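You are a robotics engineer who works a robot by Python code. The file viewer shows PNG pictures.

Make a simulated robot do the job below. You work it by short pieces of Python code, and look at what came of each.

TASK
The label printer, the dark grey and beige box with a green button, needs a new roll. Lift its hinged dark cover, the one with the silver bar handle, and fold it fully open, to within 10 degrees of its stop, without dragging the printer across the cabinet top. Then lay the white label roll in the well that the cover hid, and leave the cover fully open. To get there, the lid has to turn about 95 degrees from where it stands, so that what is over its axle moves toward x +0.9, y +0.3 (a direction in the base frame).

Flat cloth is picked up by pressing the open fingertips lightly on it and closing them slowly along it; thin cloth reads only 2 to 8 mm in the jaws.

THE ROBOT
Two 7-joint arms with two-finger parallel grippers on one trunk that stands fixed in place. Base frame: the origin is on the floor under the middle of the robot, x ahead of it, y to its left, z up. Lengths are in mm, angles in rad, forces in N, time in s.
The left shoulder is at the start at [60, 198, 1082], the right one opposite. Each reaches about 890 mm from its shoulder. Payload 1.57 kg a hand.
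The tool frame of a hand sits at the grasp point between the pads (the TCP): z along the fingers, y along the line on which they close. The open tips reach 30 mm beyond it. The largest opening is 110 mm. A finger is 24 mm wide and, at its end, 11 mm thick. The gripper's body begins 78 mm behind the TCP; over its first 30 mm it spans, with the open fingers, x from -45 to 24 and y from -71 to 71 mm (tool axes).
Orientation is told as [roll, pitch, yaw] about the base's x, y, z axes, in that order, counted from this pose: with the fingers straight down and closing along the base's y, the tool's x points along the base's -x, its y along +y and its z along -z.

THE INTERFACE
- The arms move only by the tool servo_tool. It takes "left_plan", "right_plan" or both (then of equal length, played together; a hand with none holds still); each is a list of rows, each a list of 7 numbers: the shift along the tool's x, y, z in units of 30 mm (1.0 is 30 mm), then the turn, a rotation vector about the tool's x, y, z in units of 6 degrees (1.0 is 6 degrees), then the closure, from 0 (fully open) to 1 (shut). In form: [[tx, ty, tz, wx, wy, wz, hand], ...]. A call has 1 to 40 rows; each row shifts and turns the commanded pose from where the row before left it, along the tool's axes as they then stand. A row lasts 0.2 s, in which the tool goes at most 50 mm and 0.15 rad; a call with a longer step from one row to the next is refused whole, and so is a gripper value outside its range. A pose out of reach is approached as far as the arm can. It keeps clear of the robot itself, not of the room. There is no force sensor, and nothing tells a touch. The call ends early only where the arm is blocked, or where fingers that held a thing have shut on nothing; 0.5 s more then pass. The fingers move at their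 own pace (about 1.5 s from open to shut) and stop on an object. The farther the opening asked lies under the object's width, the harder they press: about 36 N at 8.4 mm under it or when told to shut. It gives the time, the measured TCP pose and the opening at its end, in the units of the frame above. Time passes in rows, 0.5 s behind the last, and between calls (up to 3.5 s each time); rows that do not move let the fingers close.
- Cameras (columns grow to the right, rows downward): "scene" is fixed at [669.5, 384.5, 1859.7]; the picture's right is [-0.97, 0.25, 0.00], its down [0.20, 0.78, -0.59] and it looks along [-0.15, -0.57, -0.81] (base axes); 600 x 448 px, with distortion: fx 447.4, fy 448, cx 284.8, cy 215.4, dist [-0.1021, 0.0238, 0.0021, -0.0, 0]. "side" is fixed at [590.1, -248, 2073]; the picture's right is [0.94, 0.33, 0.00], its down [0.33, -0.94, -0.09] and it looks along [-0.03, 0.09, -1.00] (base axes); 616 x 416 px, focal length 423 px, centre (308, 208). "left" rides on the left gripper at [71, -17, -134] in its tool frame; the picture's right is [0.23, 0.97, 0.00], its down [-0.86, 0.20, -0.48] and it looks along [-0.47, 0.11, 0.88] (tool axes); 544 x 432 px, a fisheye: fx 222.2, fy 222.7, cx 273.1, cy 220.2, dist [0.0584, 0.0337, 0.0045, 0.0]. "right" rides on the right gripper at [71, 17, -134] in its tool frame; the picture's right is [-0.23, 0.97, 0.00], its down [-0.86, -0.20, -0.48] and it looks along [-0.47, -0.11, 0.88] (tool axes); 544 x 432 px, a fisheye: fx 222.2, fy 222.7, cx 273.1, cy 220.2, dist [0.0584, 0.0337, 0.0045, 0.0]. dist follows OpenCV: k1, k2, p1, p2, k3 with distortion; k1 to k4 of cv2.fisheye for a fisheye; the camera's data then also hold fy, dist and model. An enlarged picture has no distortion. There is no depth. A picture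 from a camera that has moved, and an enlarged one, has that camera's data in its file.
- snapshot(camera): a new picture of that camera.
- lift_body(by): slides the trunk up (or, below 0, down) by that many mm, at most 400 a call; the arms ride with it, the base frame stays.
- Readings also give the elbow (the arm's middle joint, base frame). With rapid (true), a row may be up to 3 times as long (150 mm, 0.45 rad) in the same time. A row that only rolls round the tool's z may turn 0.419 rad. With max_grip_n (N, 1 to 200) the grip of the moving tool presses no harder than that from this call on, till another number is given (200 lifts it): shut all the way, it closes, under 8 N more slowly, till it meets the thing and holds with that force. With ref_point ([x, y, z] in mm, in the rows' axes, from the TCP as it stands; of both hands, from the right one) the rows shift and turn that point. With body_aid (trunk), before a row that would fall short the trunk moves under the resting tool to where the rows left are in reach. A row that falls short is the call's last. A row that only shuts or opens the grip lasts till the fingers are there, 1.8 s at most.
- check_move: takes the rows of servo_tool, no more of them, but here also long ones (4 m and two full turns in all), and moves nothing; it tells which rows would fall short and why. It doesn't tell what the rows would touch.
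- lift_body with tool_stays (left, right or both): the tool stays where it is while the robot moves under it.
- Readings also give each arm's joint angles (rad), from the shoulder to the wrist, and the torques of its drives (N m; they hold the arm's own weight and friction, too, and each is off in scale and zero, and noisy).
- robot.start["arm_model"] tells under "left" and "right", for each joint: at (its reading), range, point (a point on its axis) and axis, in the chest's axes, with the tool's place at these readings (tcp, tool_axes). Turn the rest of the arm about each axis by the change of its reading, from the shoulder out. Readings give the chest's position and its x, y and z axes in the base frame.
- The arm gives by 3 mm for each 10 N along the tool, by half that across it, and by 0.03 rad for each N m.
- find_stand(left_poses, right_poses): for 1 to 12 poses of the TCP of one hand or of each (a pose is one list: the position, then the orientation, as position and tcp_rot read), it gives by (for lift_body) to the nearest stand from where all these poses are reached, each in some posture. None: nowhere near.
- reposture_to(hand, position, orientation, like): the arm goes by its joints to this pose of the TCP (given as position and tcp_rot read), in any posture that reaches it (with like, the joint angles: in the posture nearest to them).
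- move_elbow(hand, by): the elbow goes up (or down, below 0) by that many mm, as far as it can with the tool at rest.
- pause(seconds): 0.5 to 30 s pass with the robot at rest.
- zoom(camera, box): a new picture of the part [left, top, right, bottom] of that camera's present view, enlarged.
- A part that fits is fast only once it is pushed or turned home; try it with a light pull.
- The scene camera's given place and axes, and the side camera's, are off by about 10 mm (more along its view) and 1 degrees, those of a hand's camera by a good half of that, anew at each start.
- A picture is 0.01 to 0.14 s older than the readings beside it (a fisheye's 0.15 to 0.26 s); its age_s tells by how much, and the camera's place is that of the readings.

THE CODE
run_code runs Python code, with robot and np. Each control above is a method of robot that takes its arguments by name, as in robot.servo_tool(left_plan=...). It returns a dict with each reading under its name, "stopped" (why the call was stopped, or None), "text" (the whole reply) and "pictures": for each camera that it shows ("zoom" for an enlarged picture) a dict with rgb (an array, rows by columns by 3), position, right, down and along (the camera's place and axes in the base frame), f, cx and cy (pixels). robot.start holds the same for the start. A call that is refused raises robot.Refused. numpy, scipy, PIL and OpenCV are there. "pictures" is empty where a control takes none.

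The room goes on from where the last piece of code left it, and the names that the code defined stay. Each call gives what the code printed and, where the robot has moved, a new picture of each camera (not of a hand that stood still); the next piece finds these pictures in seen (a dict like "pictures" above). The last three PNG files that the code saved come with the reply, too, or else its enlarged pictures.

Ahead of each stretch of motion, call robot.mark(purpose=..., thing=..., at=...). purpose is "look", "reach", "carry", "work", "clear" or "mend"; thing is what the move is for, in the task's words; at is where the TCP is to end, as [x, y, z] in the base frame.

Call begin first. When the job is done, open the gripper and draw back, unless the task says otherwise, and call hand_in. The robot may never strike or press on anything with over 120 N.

Request:
begin()

```text
The code runs in /workdir/runs/start0.
t: 0.0
left_position: [548.5, 198.5, 1085.7]
left_tcp_rot: [-0.001, -0.002, 0.0]
left_grip_width: 110.0
left_joint angles: [-0.532, 0.463, -0.511, 1.356, -0.131, 1.398, 0.089]
left_joint torques: [-3.94, -16.81, 0.91, -7.45, 0.05, -0.02, 0.05]
left_elbow: [213.5, 220.7, 1351.2]
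right_position: [433.4, -199.0, 1084.7]
right_tcp_rot: [0.001, -0.002, -0.002]
right_grip_width: 110.3
right_joint angles: [-0.154, 0.052, 0.073, 1.845, -0.356, 1.339, 0.328]
right_joint torques: [-3.16, -6.33, 4.05, -4.7, 0.05, 0.07, 0.0]
right_elbow: [112.4, -295.4, 1371.7]
trunk travel left (down, up): [-530.0, 60.0]
chest position: [1.2, 0.0, 1081.6]
chest axes: [[1.0, 0.0, -0.0016], [0.0, 1.0, 0.0001], [0.0016, -0.0001, 1.0]]
at 0 s; pictures: scene, right, left, side
```

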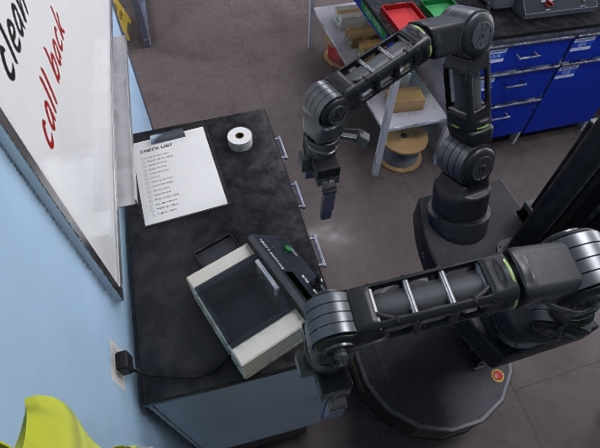

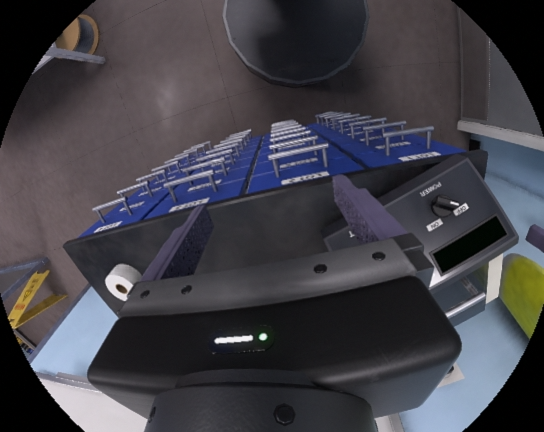

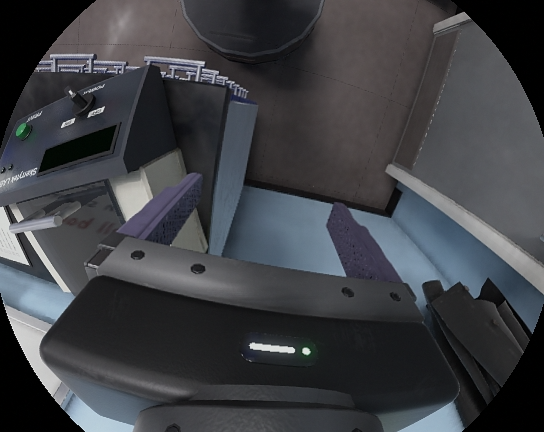

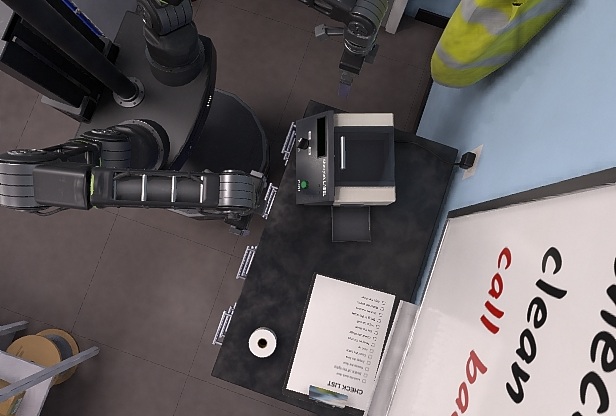

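```python
from PIL import Image
print(robot.start.keys())
print(robot.start['arm_model'])
z1=robot.zoom(camera='side',box=[280,95,420,250])
z2=robot.zoom(camera='scene',box=[175,225,345,385])
z3=robot.zoom(camera='side',box=[232,312,292,372])
for n,z in (('z1',z1),('z2',z2),('z3',z3)):
    p=z['pictures']['zoom']; print({k:(v if k!='rgb' else v.shape) for k,v in p.items()})
    Image.fromarray(p['rgb']).save(n+'.png')
```

```text
dict_keys(['stopped', 'text', 't', 'left_position', 'left_tcp_rot', 'left_grip_width', 'left_joint angles', 'left_joint torques', 'left_elbow', 'right_position', 'right_tcp_rot', 'right_grip_width', 'right_joint angles', 'right_joint torques', 'right_elbow', 'trunk travel left (down, up)', 'chest position', 'chest axes', 'pictures', 'arm_model'])
{'left': {'at': [-0.53285, 0.46286, -0.51208, 1.3556, -0.13073, 1.39888, 0.08814], 'range': [[-2.25147, 2.25147], [-1.46608, 2.05949], [-2.56563, 2.56563], [0.03491, 2.56563], [-2.86234, 2.86234], [-1.41372, 1.41372], [-3.00197, 3.00197]], 'point': [[58.5, 143.6, -150.3], [58.3, 198.6, 0.3], [93.7, 207.3, 85.2], [209.6, 223.5, 269.9], [321.2, 218.4, 287.1], [544.9, 198.7, 248.8], [545.1, 198.6, 178.8]], 'axis': [[-0.0015, 0.343, 0.9393], [0.5084, 0.8091, -0.2947], [-0.3832, -0.0939, -0.9189], [0.0654, 0.9896, -0.1284], [-0.982, 0.0867, 0.1682], [0.088, 0.9961, 0.0002], [-0.0029, 0.0001, 1.0]], 'slides': [False, False, False, False, False, False, False], 'tcp': [545.6, 198.6, 5.8], 'tool_axes': [[-1.0, -0.0001, -0.0029], [-0.0001, 1.0, -0.0001], [0.0029, -0.0001, -1.0]]}, 'right': {'at': [-0.15429, 0.05184, 0.07278, 1.84481, -0.35535, 1.33919, 0.32742], 'range': [[-2.25147, 2.25147], [-1.46608, 2.05949], [-2.56563, 2.56563], [0.03491, 2.56563], [-2.86234, 2.86234], [-1.41372, 1.41372], [-3.00197, 3.00197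]], 'point': [[58.5, -143.3, -150.2], [58.3, -198.3, 0.4], [62.9, -229.2, 87.3], [108.7, -293.1, 291.3], [218.9, -269.2, 300.1], [429.2, -198.3, 248.7], [429.5, -198.4, 178.7]], 'axis': [[0.0015, 0.3428, -0.9394], [-0.1542, 0.9283, 0.3385], [0.0497, -0.3348, 0.941], [-0.2256, 0.914, 0.3372], [0.9232, 0.3111, -0.2256], [-0.3198, 0.9475, -0.002], [0.0044, -0.0006, -1.0]], 'slides': [False, False, False, False, False, False, False], 'tcp': [430.3, -198.5, 5.7], 'tool_axes': [[-1.0, 0.002, -0.0044], [0.002, 1.0, -0.0006], [0.0044, -0.0006, -1.0]]}}
{'position': array([ 590.1, -248. , 2073. ]), 'right': array([0.9441, 0.3297, 0.    ]), 'down': array([ 0.3284, -0.9402, -0.0901]), 'along': array([-0.0297,  0.0851, -0.9959]), 'f': 1135.8, 'cx': 195.3, 'cy': 303.3, 'age_s': 0.032, 'rgb': (416, 616, 3)}
{'position': array([ 669.5,  384.5, 1859.7]), 'right': array([-0.9678,  0.2517,  0.    ]), 'down': array([ 0.2032,  0.7813, -0.5902]), 'along': array([-0.1486, -0.5712, -0.8073]), 'f': 1227.4, 'cx': 369.6, 'cy': -26.3, 'age_s': 0.034, 'rgb': (447, 600, 3)}
{'position': array([ 590.1, -248. , 2073. ]), 'right': array([0.9441, 0.3297, 0.    ]), 'down': array([ 0.3284, -0.9402, -0.0901]), 'along': array([-0.0297,  0.0851, -0.9959]), 'f': 2934.1, 'cx': 626.9, 'cy': -721.1, 'age_s': 0.032, 'rgb': (416, 616, 3)}
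at 0 s; pictures: z1.png, z2.png, z3.png
```

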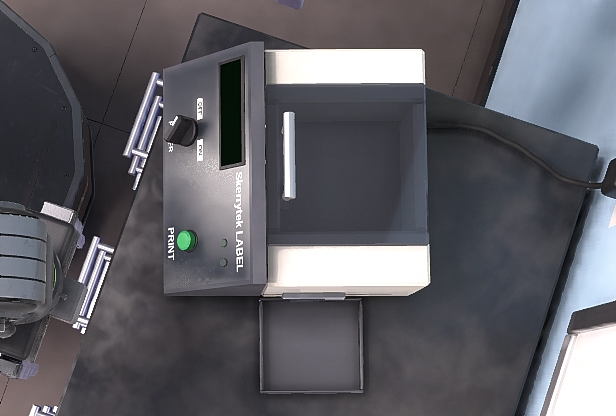

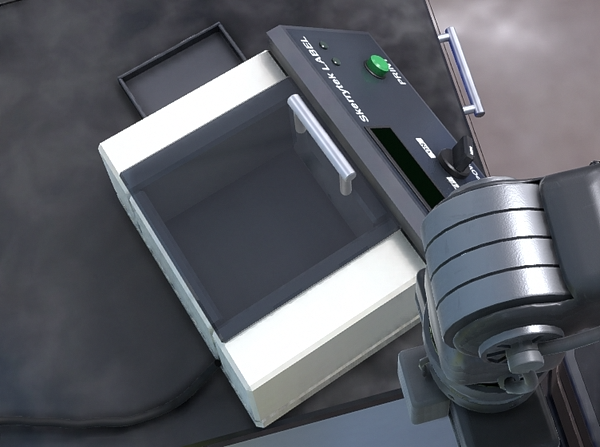

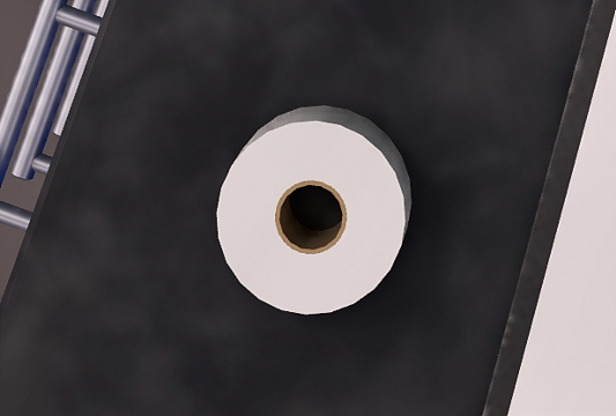

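```python
P1,P2,P3=[z['pictures']['zoom'] for z in (z1,z2,z3)]
def Z(cam,box,name):
    p=robot.zoom(camera=cam,box=box)['pictures']['zoom']
    Image.fromarray(p['rgb']).save(name+'.png'); return p
P4=Z('side',[325,115,405,195],'z4')
P5=Z('scene',[235,245,305,305],'z5')
P6=Z('scene',[210,115,270,165],'z6')
```

```text
at 0 s; pictures: z4.png, z5.png, z6.png
```

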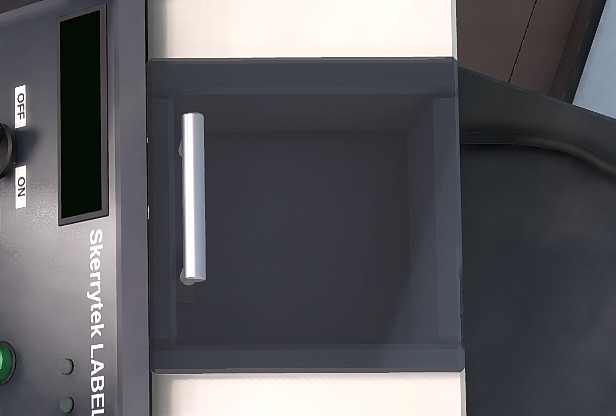

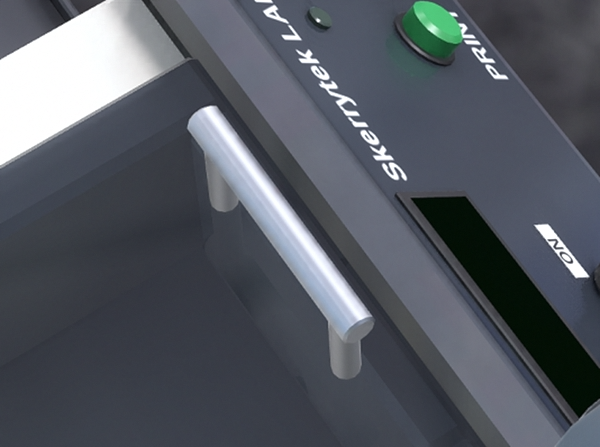

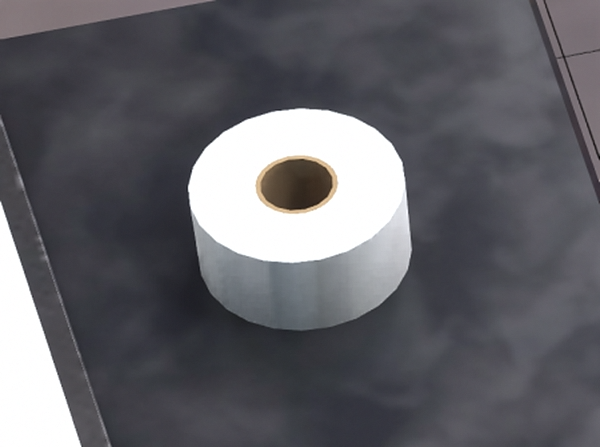

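```python
P7=Z('left',[0,150,160,300],'z7')
P8=Z('right',[400,220,544,350],'z8')
P9=Z('scene',[180,270,270,380],'z9')
```

```text
at 0 s; pictures: z7.png, z8.png, z9.png
```

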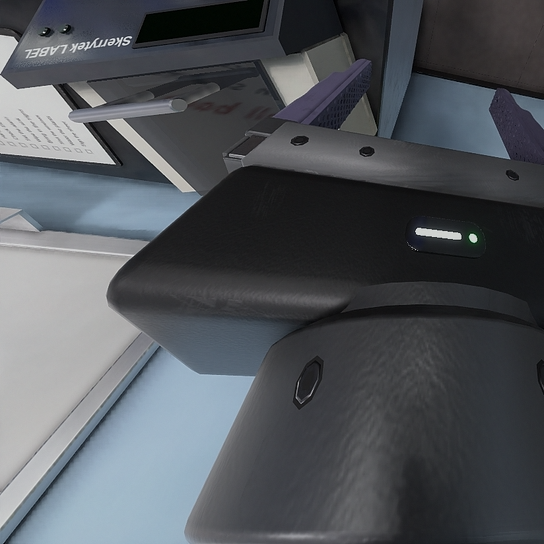

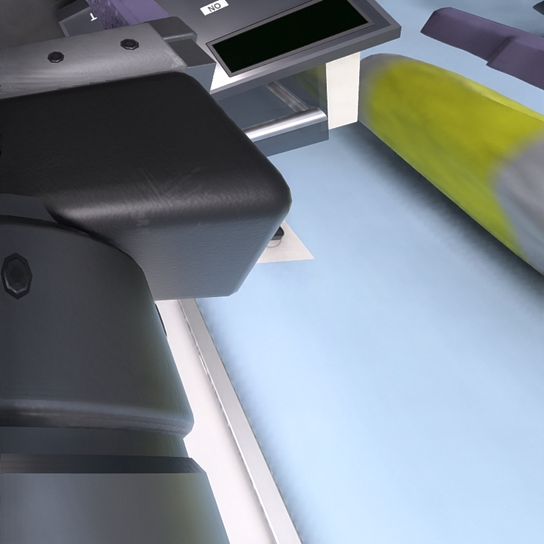

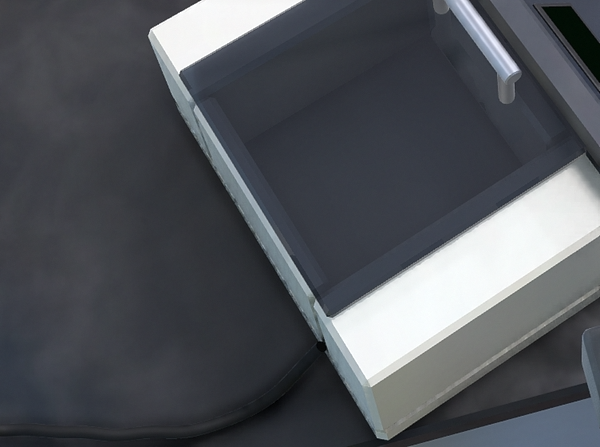

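```python
np.set_printoptions(precision=2,suppress=True,linewidth=160)
def ray(p,u,v):
    d=np.array(p['along'])+np.array(p['right'])*(u-p['cx'])/p['f']+np.array(p['down'])*(v-p['cy'])/p.get('fy',p['f'])
    return np.array(p['position'],float),d/np.linalg.norm(d)
def tri(*obs):
    A=np.zeros((3,3));b=np.zeros(3);rs=[ray(*o) for o in obs]
    for o,d in rs:
        M=np.eye(3)-np.outer(d,d);A+=M;b+=M@o
    x=np.linalg.solve(A,b)
    return x,[round(np.linalg.norm(np.cross(x-o,d)),1) for o,d in rs]
def onz(p,u,v,z):
    o,d=ray(p,u,v);return o+d*(z-o[2])/d[2]
def proj(p,X):
    d=np.array(X)-p['position'];z=d@p['along']
    return np.array([p['cx']+p['f']*(d@p['right'])/z,p['cy']+p['f']*(d@p['down'])/z])
for p in (P4,P5,P6,P7,P8,P9): print({k:(v if k!='rgb' else v.shape) for k,v in p.items()})
print('bar left end',tri((P4,193,115),(P5,358,329)),tri((P4,193,115),(P5,358,329),(P7,178,105)))
print('bar right end',tri((P4,195.5,279),(P5,203,119)),tri((P4,195.5,279),(P5,203,119),(P7,72,117)))
print('lid back left',tri((P4,457,58),(P9,328,315)))
print('lid back right',tri((P4,464,372),(P9,180,71)))
print('lid front right',tri((P4,153,372),(P5,191,59)))
print('lid front left',tri((P4,149,59),(P9,586,151)))
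print('body back left top',tri((P1,423,50),(P9,371,385)))
print('body back right top',tri((P1,429,286),(P9,150,32)))
print('green',tri((P1,185,241),(P5,436,21)))
print('roll top',tri((P3,311,217),(P6,297,184)))
print('tray',tri((P1,363,392),(P2,118,77)),tri((P1,260,393),(P2,219,22)))
```

```text
{'position': array([ 590.1, -248. , 2073. ]), 'right': array([0.94, 0.33, 0.  ]), 'down': array([ 0.33, -0.94, -0.09]), 'along': array([-0.03,  0.09, -1.  ]), 'f': 2200.5, 'cx': 11.6, 'cy': 483.6, 'age_s': 0.032, 'rgb': (416, 616, 3)}
{'position': array([ 669.5,  384.5, 1859.7]), 'right': array([-0.97,  0.25,  0.  ]), 'down': array([ 0.2 ,  0.78, -0.59]), 'along': array([-0.15, -0.57, -0.81]), 'f': 3315.5, 'cx': 410.1, 'cy': -219.1, 'age_s': 0.034, 'rgb': (447, 600, 3)}
{'position': array([ 669.5,  384.5, 1859.7]), 'right': array([-0.97,  0.25,  0.  ]), 'down': array([ 0.2 ,  0.78, -0.59]), 'along': array([-0.15, -0.57, -0.81]), 'f': 3939.3, 'cx': 697.5, 'cy': 891.1, 'age_s': 0.034, 'rgb': (447, 600, 3)}
{'position': array([ 477.5,  181.6, 1219.3]), 'right': array([-0.23,  0.97,  0.  ]), 'down': array([0.85, 0.2 , 0.48]), 'along': array([ 0.47,  0.11, -0.88]), 'f': 204.9, 'cx': 439.1, 'cy': 104.5, 'age_s': 0.205, 'rgb': (544, 544, 3)}
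{'position': array([ 362.3, -183.4, 1220. ]), 'right': array([0.23, 0.97, 0.  ]), 'down': array([ 0.85, -0.2 ,  0.48]), 'along': array([ 0.47, -0.11, -0.88]), 'f': 253.5, 'cx': 0.2, 'cy': 0.2, 'age_s': 0.185, 'rgb': (544, 544, 3)}
{'position': array([ 669.5,  384.5, 1859.7]), 'right': array([-0.97,  0.25,  0.  ]), 'down': array([ 0.2 ,  0.78, -0.59]), 'along': array([-0.15, -0.57, -0.81]), 'f': 1775.6, 'cx': 541.0, 'cy': -216.6, 'age_s': 0.034, 'rgb': (447, 600, 3)}
bar left end (array([ 585.18,   16.1 , 1111.84]), [np.float64(1.8), np.float64(1.8)]) (array([ 584.98,   17.08, 1098.05]), [np.float64(3.4), np.float64(7.2), np.float64(5.4)])
bar right end (array([ 609.79,  -53.24, 1110.78]), [np.float64(1.5), np.float64(1.5)]) (array([ 610.03,  -53.46, 1100.19]), [np.float64(2.9), np.float64(5.4), np.float64(3.9)])
lid back left (array([ 690.96,   91.94, 1075.93]), [np.float64(1.1), np.float64(1.1)])
lid back right (array([ 739.37,  -46.17, 1075.29]), [np.float64(0.6), np.float64(0.6)])
lid front right (array([ 606.07,  -93.28, 1075.61]), [np.float64(1.6), np.float64(1.6)])
lid front left (array([ 557.09,   44.48, 1075.15]), [np.float64(1.8), np.float64(1.8)])
body back left top (array([ 679.41,  124.2 , 1066.49]), [np.float64(0.3), np.float64(0.3)])
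body back right top (array([ 752.37,  -78.23, 1063.46]), [np.float64(0.3), np.float64(0.3)])
green (array([ 532.41, -108.97, 1041.32]), [np.float64(0.9), np.float64(0.9)])
roll top (array([ 563.61, -508.54, 1009.78]), [np.float64(0.9), np.float64(0.9)])
tray (array([ 737.13, -182.68,  987.01]), [np.float64(0.5), np.float64(0.5)]) (array([ 645.4 , -216.02,  986.52]), [np.float64(1.1), np.float64(1.1)])
at 0 s; pictures: none, as the robot has not moved
```

```python
Q1=Z('scene',[290,160,370,235],'q1')
Q2=Z('scene',[300,360,380,430],'q2')
Q3=Z('side',[310,35,390,110],'q3')
s=robot.start
from scipy.spatial.transform import Rotation as Rot
R0=np.diag([-1.,1,-1])
def Rm(rot): return Rot.from_euler('xyz',rot).as_matrix()@R0
for h,Q in (('right',Q1),('left',Q2),('left',Q3)):
    p=np.array(s[h+'_position']);R=Rm(s[h+'_tcp_rot'])
    for sy in (1,-1):
        print(h,sy,[proj(Q,p+R@np.array([sx*12,sy*55,30])) for sx in (1,-1)])
```

```text
right 1 [array([317.59, 361.89]), array([255.99, 374.97])]
right -1 [array([231.03, 143.05]), array([172.84, 154.6 ])]
left 1 [array([306.14, 374.29]), array([222.98, 398.11])]
left -1 [array([186.25, -11.7 ]), array([109.05,   8.53])]
left 1 [array([329.79,  77.52]), array([380.3 ,  94.38])]
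left -1 [array([250.86, 301.16]), array([301.77, 318.34])]
at 0 s; pictures: q1.png, q2.png, q3.png
```

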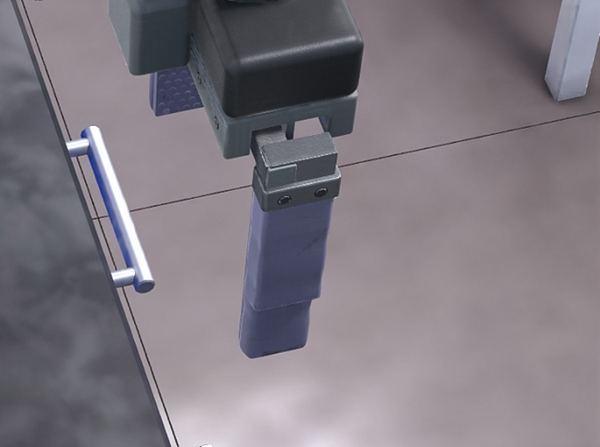

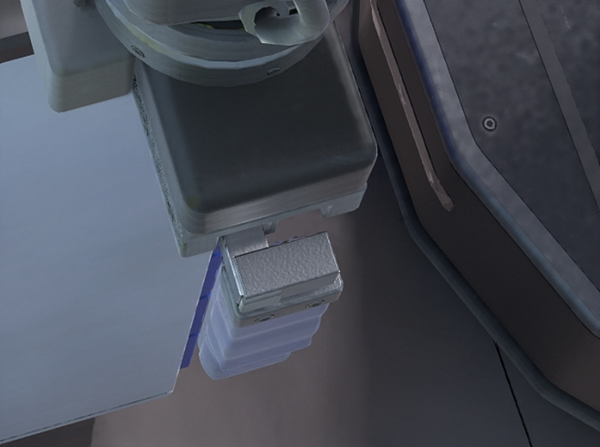

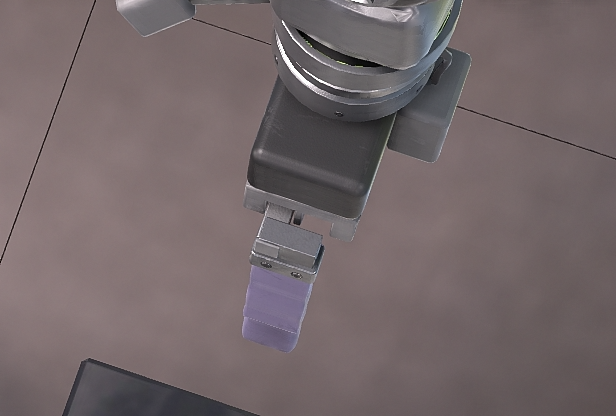

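```python
L1=Z('left',[0,60,180,240],'l1')
R1=Z('right',[390,145,530,285],'r1')
R2=Z('right',[55,215,165,315],'r2')
for p in (L1,R1,R2): print({k:(v if k!='rgb' else v.shape) for k,v in p.items()})
```

```text
{'position': array([ 477.5,  181.6, 1219.3]), 'right': array([-0.23,  0.97,  0.  ]), 'down': array([0.85, 0.2 , 0.48]), 'along': array([ 0.47,  0.11, -0.88]), 'f': 238.1, 'cx': 510.5, 'cy': 510.5, 'age_s': 0.205, 'rgb': (544, 544, 3)}
{'position': array([ 362.3, -183.4, 1220. ]), 'right': array([0.23, 0.97, 0.  ]), 'down': array([ 0.85, -0.2 ,  0.48]), 'along': array([ 0.47, -0.11, -0.88]), 'f': 449.9, 'cx': -255.9, 'cy': 288.9, 'age_s': 0.185, 'rgb': (544, 544, 3)}
{'position': array([ 362.3, -183.4, 1220. ]), 'right': array([0.23, 0.97, 0.  ]), 'down': array([ 0.85, -0.2 ,  0.48]), 'along': array([ 0.47, -0.11, -0.88]), 'f': 640.4, 'cx': 876.5, 'cy': 91.5, 'age_s': 0.185, 'rgb': (544, 544, 3)}
at 0 s; pictures: l1.png, r1.png, r2.png
```

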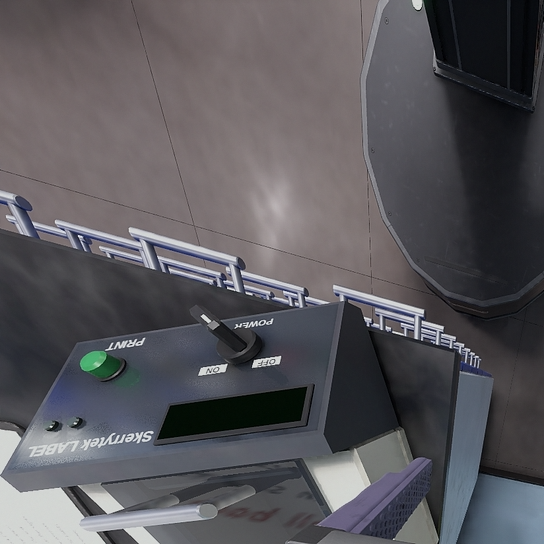

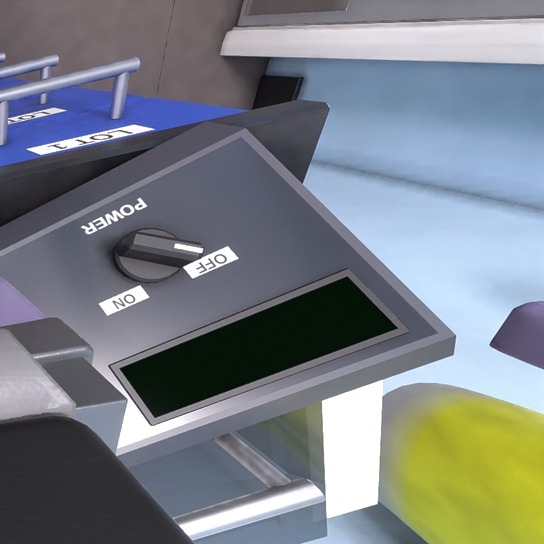

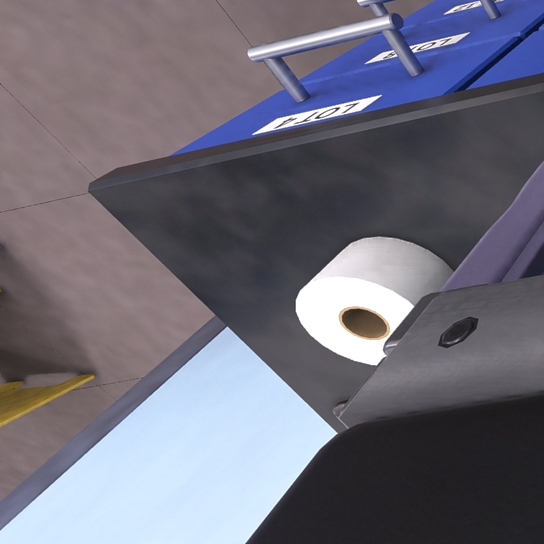

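```python
S1=Z('side',[285,105,365,165],'s1')
for h in ('left','right'):
    p=robot.start['pictures'][h]
    print({k:(v if k!='rgb' else v.shape) for k,v in p.items()})
Image.fromarray(robot.start['pictures']['left']['rgb']).crop((0,50,400,300)).resize((1600,1000),Image.BICUBIC).save('lraw.png')
Image.fromarray(robot.start['pictures']['right']['rgb']).crop((44,130,544,340)).resize((1500,630),Image.BICUBIC).save('rraw.png')
```

```text
{'position': array([ 477.5,  181.6, 1219.3]), 'right': array([-0.23,  0.97,  0.  ]), 'down': array([0.85, 0.2 , 0.48]), 'along': array([ 0.47,  0.11, -0.88]), 'f': 222.2, 'cx': 273.1, 'cy': 220.2, 'fy': 222.7, 'dist': array([0.06, 0.03, 0.  , 0.  ]), 'model': 'fisheye', 'age_s': 0.205, 'rgb': (432, 544, 3)}
{'position': array([ 362.3, -183.4, 1220. ]), 'right': array([0.23, 0.97, 0.  ]), 'down': array([ 0.85, -0.2 ,  0.48]), 'along': array([ 0.47, -0.11, -0.88]), 'f': 222.2, 'cx': 273.1, 'cy': 220.2, 'fy': 222.7, 'dist': array([0.06, 0.03, 0.  , 0.  ]), 'model': 'fisheye', 'age_s': 0.185, 'rgb': (432, 544, 3)}
at 0 s; pictures: s1.png, lraw.png, rraw.png
```

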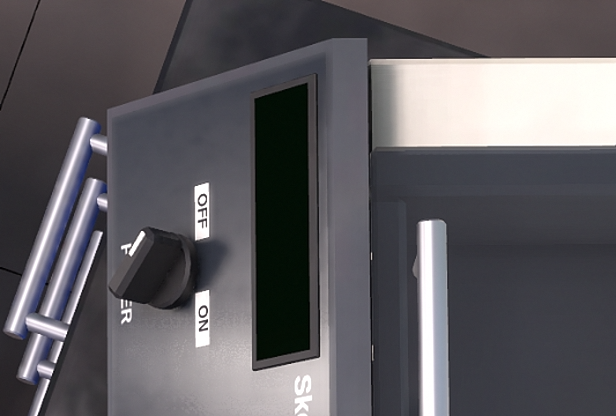

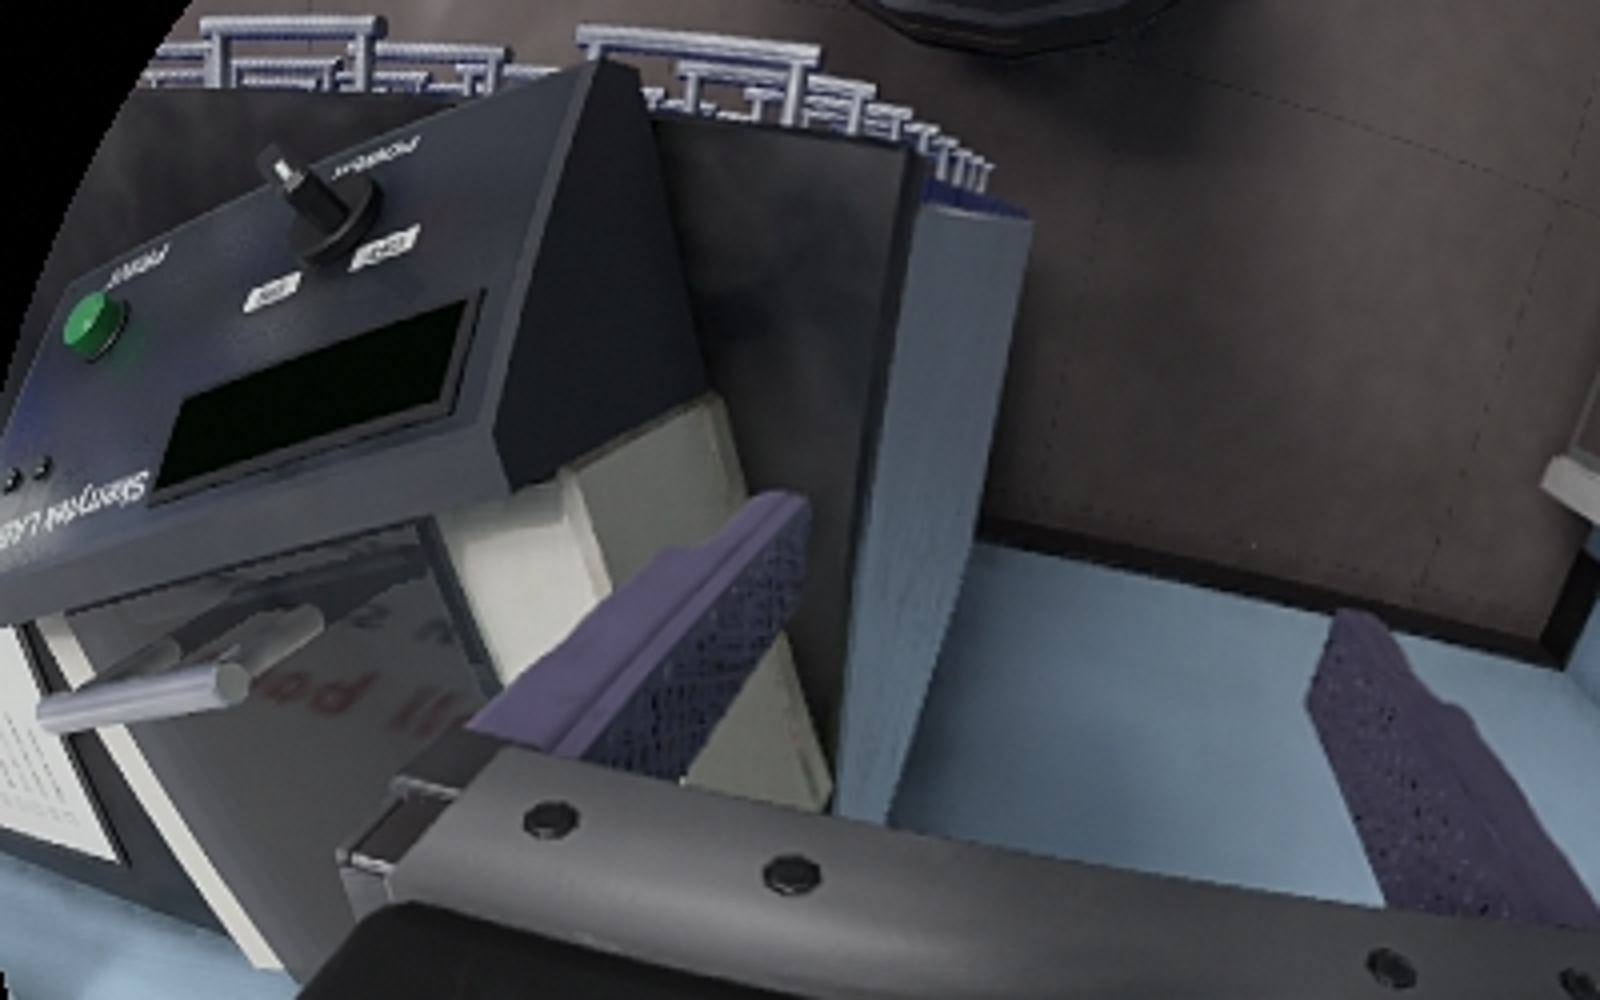

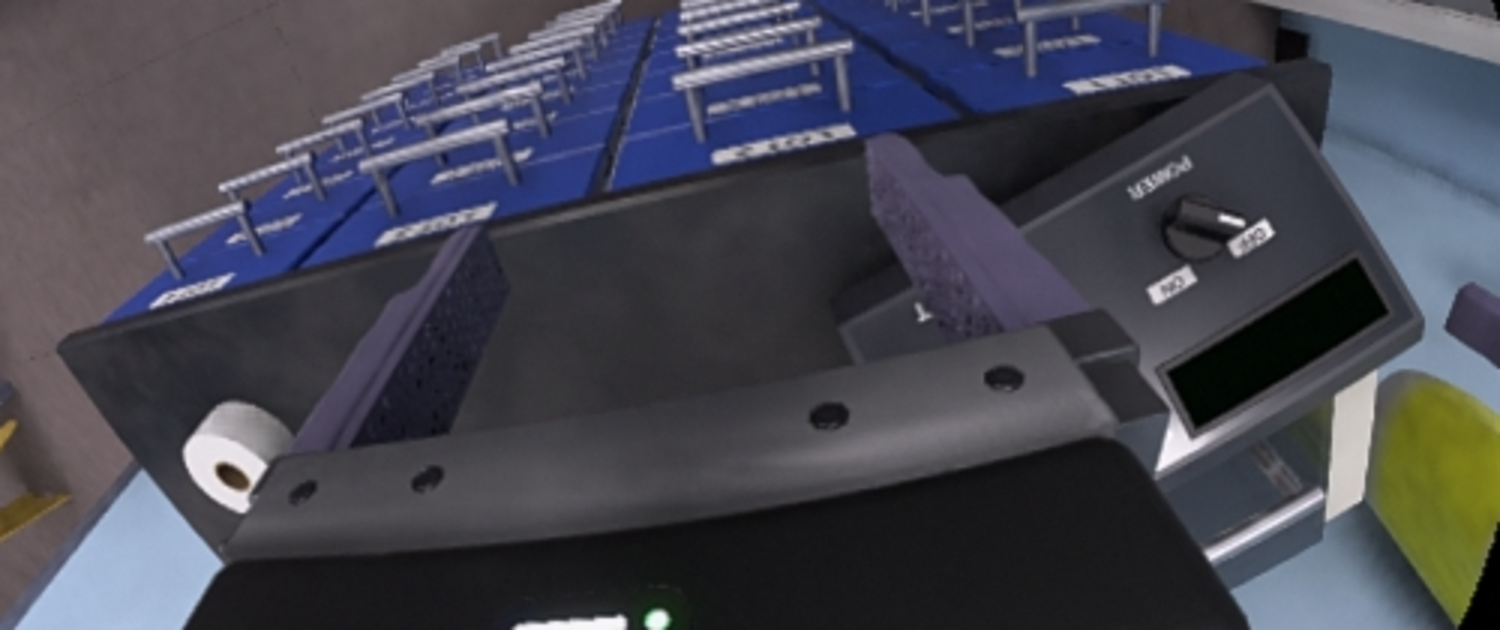

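```python
from scipy.optimize import least_squares
import cv2
def fingerpt(h,v,st=None):
    st=st or robot.start
    return np.array(st[h+'_position'])+Rm(st[h+'_tcp_rot'])@np.array(v,float)
def und(p,u,v):
    K=np.array([[p['f'],0,p['cx']],[0,p['fy'],p['cy']],[0,0,1]])
    pt=np.array([[[u,v]]],float)
    n=(cv2.fisheye.undistortPoints(pt,K,np.array(p['dist'])) if p.get('model')=='fisheye' else cv2.undistortPoints(pt,K,np.array(p['dist'])))[0,0]
    q={k:p[k] for k in ('position','right','down','along','f','cx','cy')}
    return (q,p['cx']+p['f']*n[0],p['cy']+p['f']*n[1])
LR=robot.start['pictures']['left'];RR=robot.start['pictures']['right']
feat={
'd1':[('side',S1,255,98),('left',L1,307,387),('right',R1,349,276)],
'd2':[('side',S1,308,82),('left',L1,301,420),('right',R1,399,327)],
'd3':[('side',S1,310,349),('left',L1,158,439),('right',R1,156,418),('scene',P5,411,198)],
'd4':[('side',S1,257,361),('left',L1,171,406),('right',R1,119,369),('scene',P5,465,195)],
'on':[('side',S1,202,318),('left',L1,213,370),('right',R1,124,301),('scene',P5,561,251)],
'off':[('side',S1,201,211),('left',L1,267,362),('right',R1,211,262)],
'green':[('side',P1,185,241),('scene',P5,436,21),('left',L1,93,360)],
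'barL':[('side',P4,193,115),('scene',P5,358,329),('left',L1,208,512)],
'barR':[('side',P4,195.5,279),('scene',P5,203,119),('left',L1,84,524)],
'roll':[('side',P3,311,217),('scene',P6,297,184),('right',R2,365,323)],
'lidBL':[('side',P4,457,58),('scene',P9,328,315)],
'lidBR':[('side',P4,464,372),('scene',P9,180,71)],
'lidFR':[('side',P4,153,372),('scene',P5,191,59)],
'lidFL':[('side',P4,149,59),('scene',P9,586,151),('left',L1,299,459)],
'bodyBL':[('side',P1,423,50),('scene',P9,371,385)],
'bodyBR':[('side',P1,429,286),('scene',P9,150,32)],
'tray1':[('side',P1,363,392),('scene',P2,118,77)],
'tray2':[('side',P1,260,393),('scene',P2,219,22)],
'cabFL':[('side',Q3,86,361),('left',L1,455,352),('right',R1,329,109)],
}
known=[('scene',Q1,275,354,fingerpt('right',[0,65,30]),4),('scene',Q1,154,117,fingerpt('right',[-11,-55,29]),4),
('scene',Q2,251,370,fingerpt('left',[0,65,30]),6),('side',Q3,267,346,fingerpt('left',[0,-65,30]),12),
('left',*und(LR,803/4,50+497/4),fingerpt('left',[11,-55,29]),2),('left',*und(LR,1338/4,50+610/4),fingerpt('left',[11,55,29]),2),
('right',*und(RR,44+485/3,130+224/3),fingerpt('right',[11,-55,29]),2),('right',*und(RR,44+867/3,130+141/3),fingerpt('right',[11,55,29]),2)]
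cams=['side','scene','left','right']
def corr(p,c):
    A=np.array([p['right'],p['down'],p['along']]).T
    A2=A@Rot.from_rotvec(c[3:]).as_matrix()
    q=dict(p);q['position']=np.array(p['position'])+A@c[:3];q['right'],q['down'],q['along']=A2.T
    return q
def BA():
    names=list(feat)
    X0=np.array([tri(*[o[1:] for o in feat[n]])[0] for n in names])
    def res(x):
        C=dict(zip(cams,x[:24].reshape(4,6)));X=dict(zip(names,x[24:].reshape(-1,3)));r=[]
        for c in cams:
            k=1 if c in('side','scene') else .55
            r+=list(C[c][:3]/(np.array([6,6,10])*k))+list(C[c][3:]/(0.011*k))
        for n in names:
            for c,p,u,v in feat[n]: r+=list((proj(corr(p,C[c]),X[n])-[u,v])/1.5)
        for c,p,u,v,Xk,sg in known: r+=list((proj(corr(p,C[c]),Xk)-[u,v])/sg)
        for a,b in (('lidBL','lidBR'),('lidBL','lidFL'),('lidFL','lidFR'),('barL','barR'),('d1','d4'),('d2','d3'),('tray1','tray2')): r.append((X[a][2]-X[b][2])/0.7)
        return np.array(r)
    so=least_squares(res,np.r_[np.zeros(24),X0.ravel()],x_scale='jac',loss='soft_l1')
    C=dict(zip(cams,so.x[:24].reshape(4,6)));X=dict(zip(names,so.x[24:].reshape(-1,3)))
    sd=np.sqrt(np.diag(np.linalg.inv(so.jac.T@so.jac)))[24:].reshape(-1,3)
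    for c in cams: print(c,C[c][:3],np.degrees(C[c][3:]))
    for n,d in zip(names,sd): print(n,X[n],d,[np.round(proj(corr(p,C[c]),X[n])-[u,v],1).tolist() for c,p,u,v in feat[n]])
    for c,p,u,v,Xk,sg in known: print(c,proj(corr(p,C[c]),Xk)-[u,v])
    return C,X
C,X=BA()
```

```text
side [ 2.05 -0.24  3.39] [ 0.28 -0.06  0.15]
scene [ 6.32 -1.67 -7.5 ] [-0.87 -0.    0.16]
left [ 3.66  1.58 -4.  ] [0.05 0.09 0.38]
right [ 3.7   0.01 -9.64] [ 0.01 -0.17 -0.02]
d1 [ 508.38   60.15 1051.28] [0.93 1.08 2.02] [[-0.4, -0.3], [0.4, -0.1], [-0.4, 0.5]]
d2 [ 525.34   66.25 1069.16] [0.96 1.09 2.  ] [[-0.8, -0.5], [0.1, 0.6], [-0.3, 0.5]]
d3 [ 557.06  -23.45 1069.17] [0.93 1.03 1.92] [[0.1, 0.1], [-0.5, -0.1], [0.1, -0.3], [-0.1, 0.3]]
d4 [ 540.1   -29.8  1051.11] [0.91 1.03 1.96] [[-0.3, 0.6], [-1.0, -0.7], [0.9, -0.2], [-0.6, 0.7]]
on [ 515.34  -16.83 1030.17] [0.87 1.   1.99] [[0.2, 0.5], [0.2, -0.7], [0.7, -0.5], [-0.3, -0.1]]
off [ 502.05   20.5  1030.08] [0.92 1.04 2.08] [[0.2, -0.1], [0.0, -0.5], [-0.1, 0.1]]
green [ 529.04 -101.33 1025.35] [1.02 1.45 2.44] [[-0.8, -0.4], [-0.2, -0.1], [0.1, 0.2]]
barL [ 583.41   24.58 1098.43] [1.01 1.07 1.96] [[1.0, 0.4], [0.5, 0.6], [-1.6, -0.1]]
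barR [ 608.01  -45.81 1098.66] [1.09 1.21 2.02] [[0.3, -0.4], [0.2, -2.5], [7.8, 0.2]]
roll [ 560.2  -506.93  988.4 ] [1.8  2.97 3.1 ] [[-0.2, -0.2], [-0.3, 0.2], [-0.4, 0.0]]
lidBL [ 690.95  101.27 1061.03] [1.37 1.28 2.15] [[0.1, 0.3], [0.3, 0.2]]
lidBR [ 739.69  -38.92 1061.02] [1.55 1.35 2.22] [[-0.3, -0.2], [-0.4, -0.0]]
lidFR [ 604.39  -86.03 1060.99] [1.12 1.21 2.09] [[0.9, 0.4], [0.6, -0.1]]
lidFL [ 554.83   53.82 1060.98] [1.01 1.07 2.07] [[0.7, 0.0], [0.4, -0.1], [-0.2, -0.4]]
bodyBL [ 678.77  134.23 1051.25] [1.45 1.45 3.41] [[-1.4, -0.5], [-0.6, 0.1]]
bodyBR [ 752.63  -71.32 1048.71] [1.69 1.68 3.2 ] [[-0.6, -0.2], [-0.3, 0.0]]
tray1 [ 737.34 -176.65  968.89] [1.93 1.92 3.3 ] [[-0.1, 0.1], [0.0, 0.2]]
tray2 [ 644.06 -209.84  968.86] [1.71 1.94 3.3 ] [[0.4, 0.0], [0.3, -0.2]]
cabFL [465.1  130.94 960.06] [1.1  1.36 2.76] [[0.0, -0.0], [-0.4, 0.7], [0.0, -0.4]]
scene [ 1.33 -1.45]
scene [ 4.18 -0.17]
scene [ 0.8  -3.67]
side [-1.19 -5.69]
left [3.39 1.78]
left [0.35 1.11]
right [0.89 0.34]
right [-0.8   0.23]
at 0 s; pictures: none, as the robot has not moved
```

```python
H1=Z('scene',[180,275,230,315],'h1')
H2=Z('scene',[208,330,258,370],'h2')
H3=Z('side',[370,110,420,210],'h3')
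for n in ('h1','h2','h3'):
    im=np.array(Image.open(n+'.png')).astype(float)/255
    Image.fromarray((im**0.6*255).astype('uint8')).resize((im.shape[1]*2,im.shape[0]*2),Image.BICUBIC).save(n+'.png')
```

```text
at 0 s; pictures: h1.png, h2.png, h3.png
```

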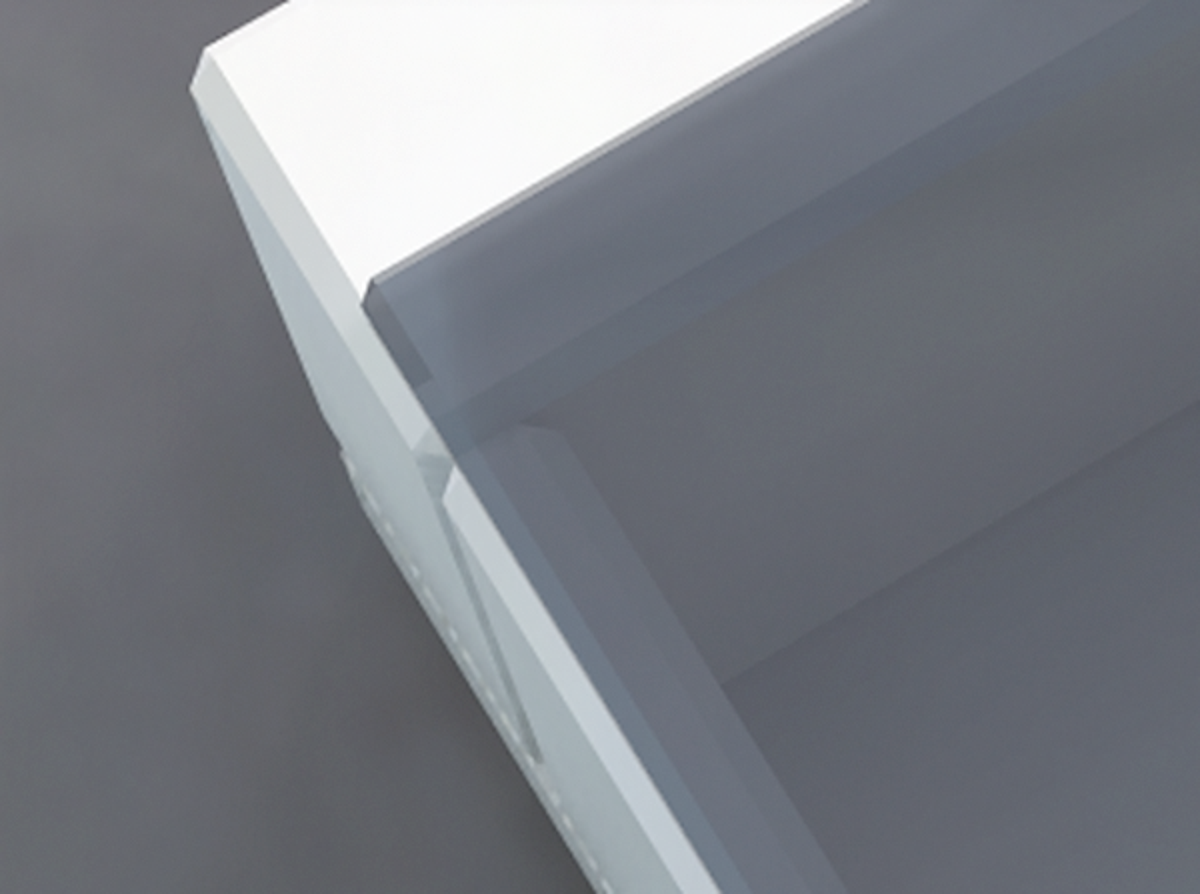

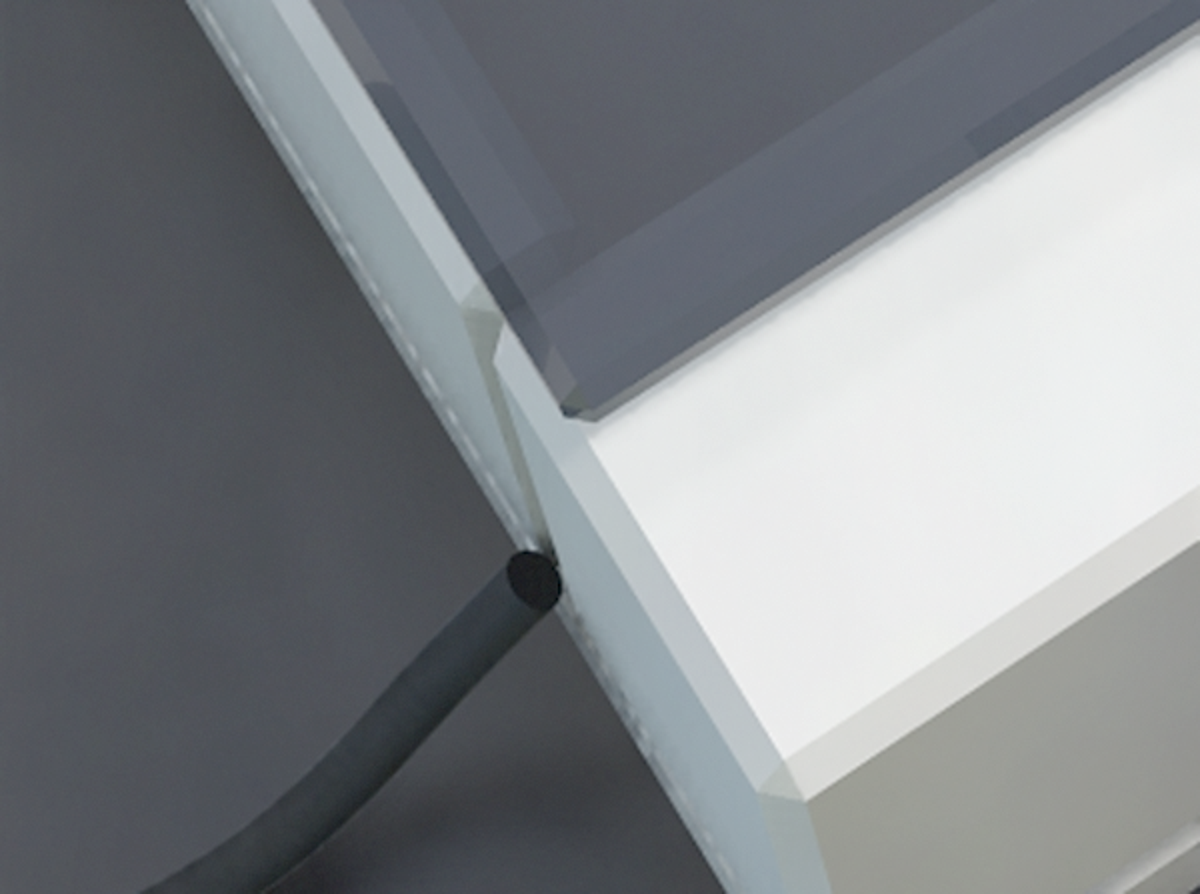

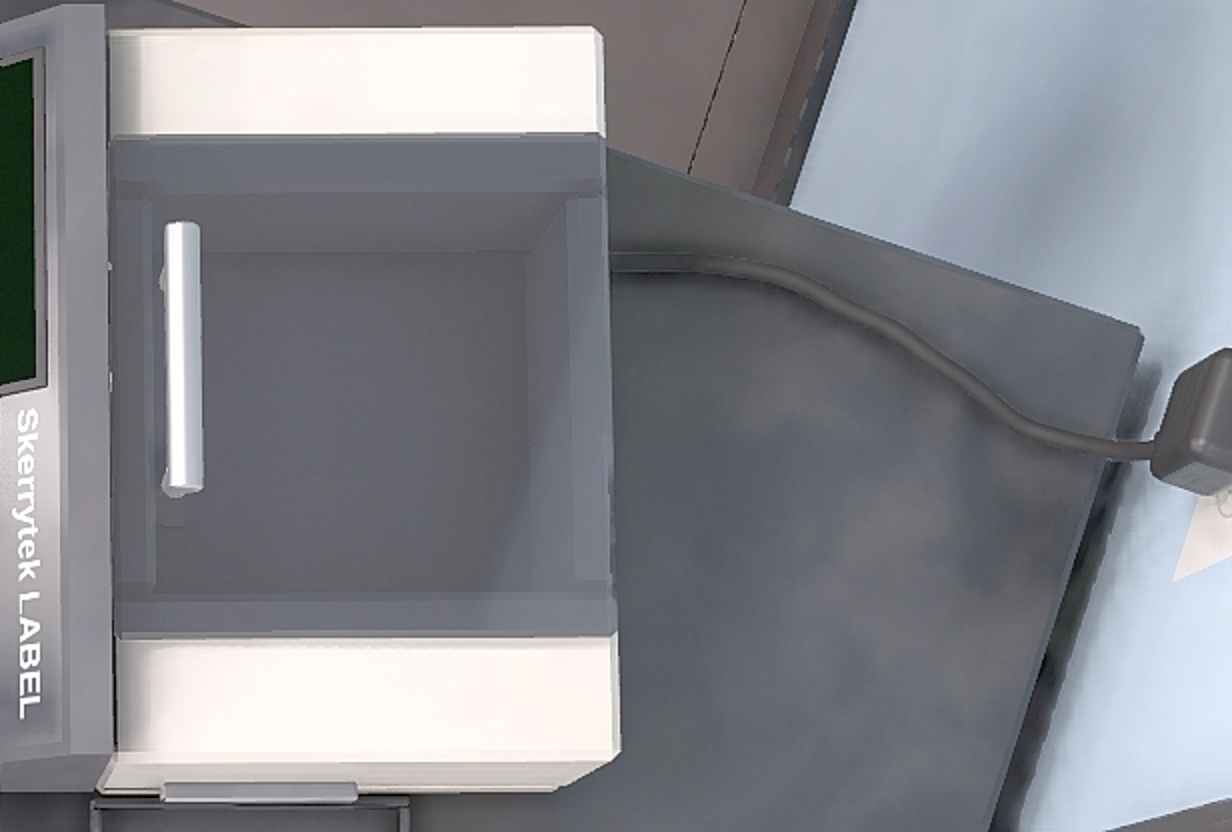

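```python
cs=lambda p:corr(p,C['side']); cc=lambda p:corr(p,C['scene']); cl=lambda p:corr(p,C['left']); cr=lambda p:corr(p,C['right'])
U=(X['lidBL']+X['lidBR']-X['lidFL']-X['lidFR']);U[2]=0;U/=np.linalg.norm(U);W=np.array([0,0,1.]);V=np.cross(W,U)
O=(X['lidBL']+X['lidBR'])/2;O[2]=0
F=np.array([U,V,W]).T
pf=lambda x:F.T@(np.array(x)-O); bf=lambda q:O+F@np.array(q,float)
print(np.degrees(np.arctan2(U[1],U[0])),O)
for n in X: print(n,pf(X[n]))
def T(n,*o):
    x,e=tri(*o);print(n,pf(x),x,np.array(e));return x
T('bodytop BL',(cs(H3),594/2,28/2),(cc(H2),783/2,760/2))
T('bodytop BR',(cs(H3),612/2,751/2),(cc(H1),210/2,50/2))
T('well floor FR?',(cs(H3),130/2,597/2),(cc(P9),428,38))
for n,uv in (('well FL',(152,194)),('well BL',(567,194)),('well BR',(577,591)),('well FR',(155,593))): print(n,pf(onz(cs(H3),uv[0]/2,uv[1]/2,1050)))
for z in (960,965,970,975,980,990): print(z,'floor BL',pf(onz(cs(H3),526/2,251/2,z)),'floor R edge',pf(onz(cc(H1),1000/2,518/2,z)))
print('post bases',pf(onz(cc(P5),346,368,1061)),pf(onz(cc(P5),225,200,1061)))
print('bar width',pf(onz(cs(P4),183,150,1098.5)),pf(onz(cs(P4),204.5,150,1098.5)))
T('console top L',(cs(S1),366,39),(cr(R1),454,354),(cl(L1),332,454))
print('roll', [onz(cs(P3),u,v,988.4) for u,v in ((217,217),(406,217),(311,121),(311,315))])
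print('roll', [onz(cc(P6),u,v,988.4) for u,v in ((188,190),(405,180),(300,108),(295,262))])
for z in (945,950,955,960): print(z,np.linalg.norm((onz(cc(P6),303,330,z)-X['roll'])[:2]),np.linalg.norm((onz(cs(P3),345,111,z)-X['roll'])[:2]))
print('cab back',onz(cs(H3),1140/2,328/2,958))
SS=robot.start['pictures']['side'];SC=robot.start['pictures']['scene']
q,u,v=und(SC,122,298); T('whiteboard corner',(cs(SS),449,212),(cc(q),u,v))
```

```text
19.208630141038096 [715.32  31.18   0.  ]
d1 [-185.88   95.45 1051.28]
d2 [-167.86   95.62 1069.16]
d3 [-167.42    0.48 1069.17]
d4 [-185.53    0.07 1051.11]
on [-204.64   20.46 1030.17]
off [-204.91   60.09 1030.08]
green [-219.51  -63.84 1025.35]
barL [-126.74   37.17 1098.43]
barR [-126.67  -37.4  1098.66]
roll [-323.52 -457.11  988.4 ]
lidBL [   0.05   74.21 1061.03]
lidBR [  -0.05  -74.21 1061.02]
lidFR [-143.32  -74.19 1060.99]
lidFL [-144.1    74.19 1060.98]
bodyBL [  -0.61  109.34 1051.25]
bodyBR [   1.51 -109.06 1048.71]
tray1 [ -47.58 -203.5   968.89]
tray2 [-146.59 -204.15  968.86]
cabFL [-203.47  176.53  960.06]
bodytop BL [  -0.76  107.93 1055.5 ] [ 679.09  132.85 1055.5 ] [0.7 0.7]
bodytop BR [   0.04 -106.8  1053.93] [ 750.5   -69.67 1053.93] [0.4 0.4]
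well floor FR? [-132.14  -52.5   988.99] [607.81 -61.88 988.99] [3.6 3.6]
well FL [-132.04   59.87 1050.  ]
well BL [  -9.28   59.6  1050.  ]
well BR [  -8.73  -59.09 1050.  ]
well FR [-132.21  -59.43 1050.  ]
960 floor BL [ -5.29  65.76 960.  ] floor R edge [-49.45 -69.29 960.  ]
965 floor BL [ -6.2   64.46 965.  ] floor R edge [-48.79 -66.95 965.  ]
970 floor BL [ -7.11  63.17 970.  ] floor R edge [-48.14 -64.61 970.  ]
975 floor BL [ -8.03  61.87 975.  ] floor R edge [-47.48 -62.27 975.  ]
980 floor BL [ -8.94  60.57 980.  ] floor R edge [-46.83 -59.94 980.  ]
990 floor BL [-10.77  57.98 990.  ] floor R edge [-45.52 -55.26 990.  ]
post bases [-127.46   29.17 1061.  ] [-127.47  -31.1  1061.  ]
bar width [-131.82   21.29 1098.5 ] [-122.15   21.27 1098.5 ]
console top L [-147.51  109.26 1074.92] [ 540.07   85.82 1074.92] [0.3 0.3 0.2]
roll [array([ 528.39, -517.98,  988.4 ]), array([ 592.56, -495.73,  988.4 ]), array([ 548.94, -475.16,  988.4 ]), array([ 571.83, -539.13,  988.4 ])]
roll [array([ 593.5 , -513.12,  988.4 ]), array([ 526.97, -500.07,  988.4 ]), array([ 552.42, -540.06,  988.4 ]), array([ 567.28, -474.02,  988.4 ])]
945 21.126971570677306 30.30872282848501
950 25.855602847330644 31.31815641760287
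955 30.600151528910317 32.32908368047497
960 35.35420983034884 33.341368750533775
cab back [883.09 132.63 958.  ]
whiteboard corner [ 130.58 -135.95 1056.42] [ 883.36  -54.25 1056.42] [1.2 1.2]
at 0 s; pictures: none, as the robot has not moved
```

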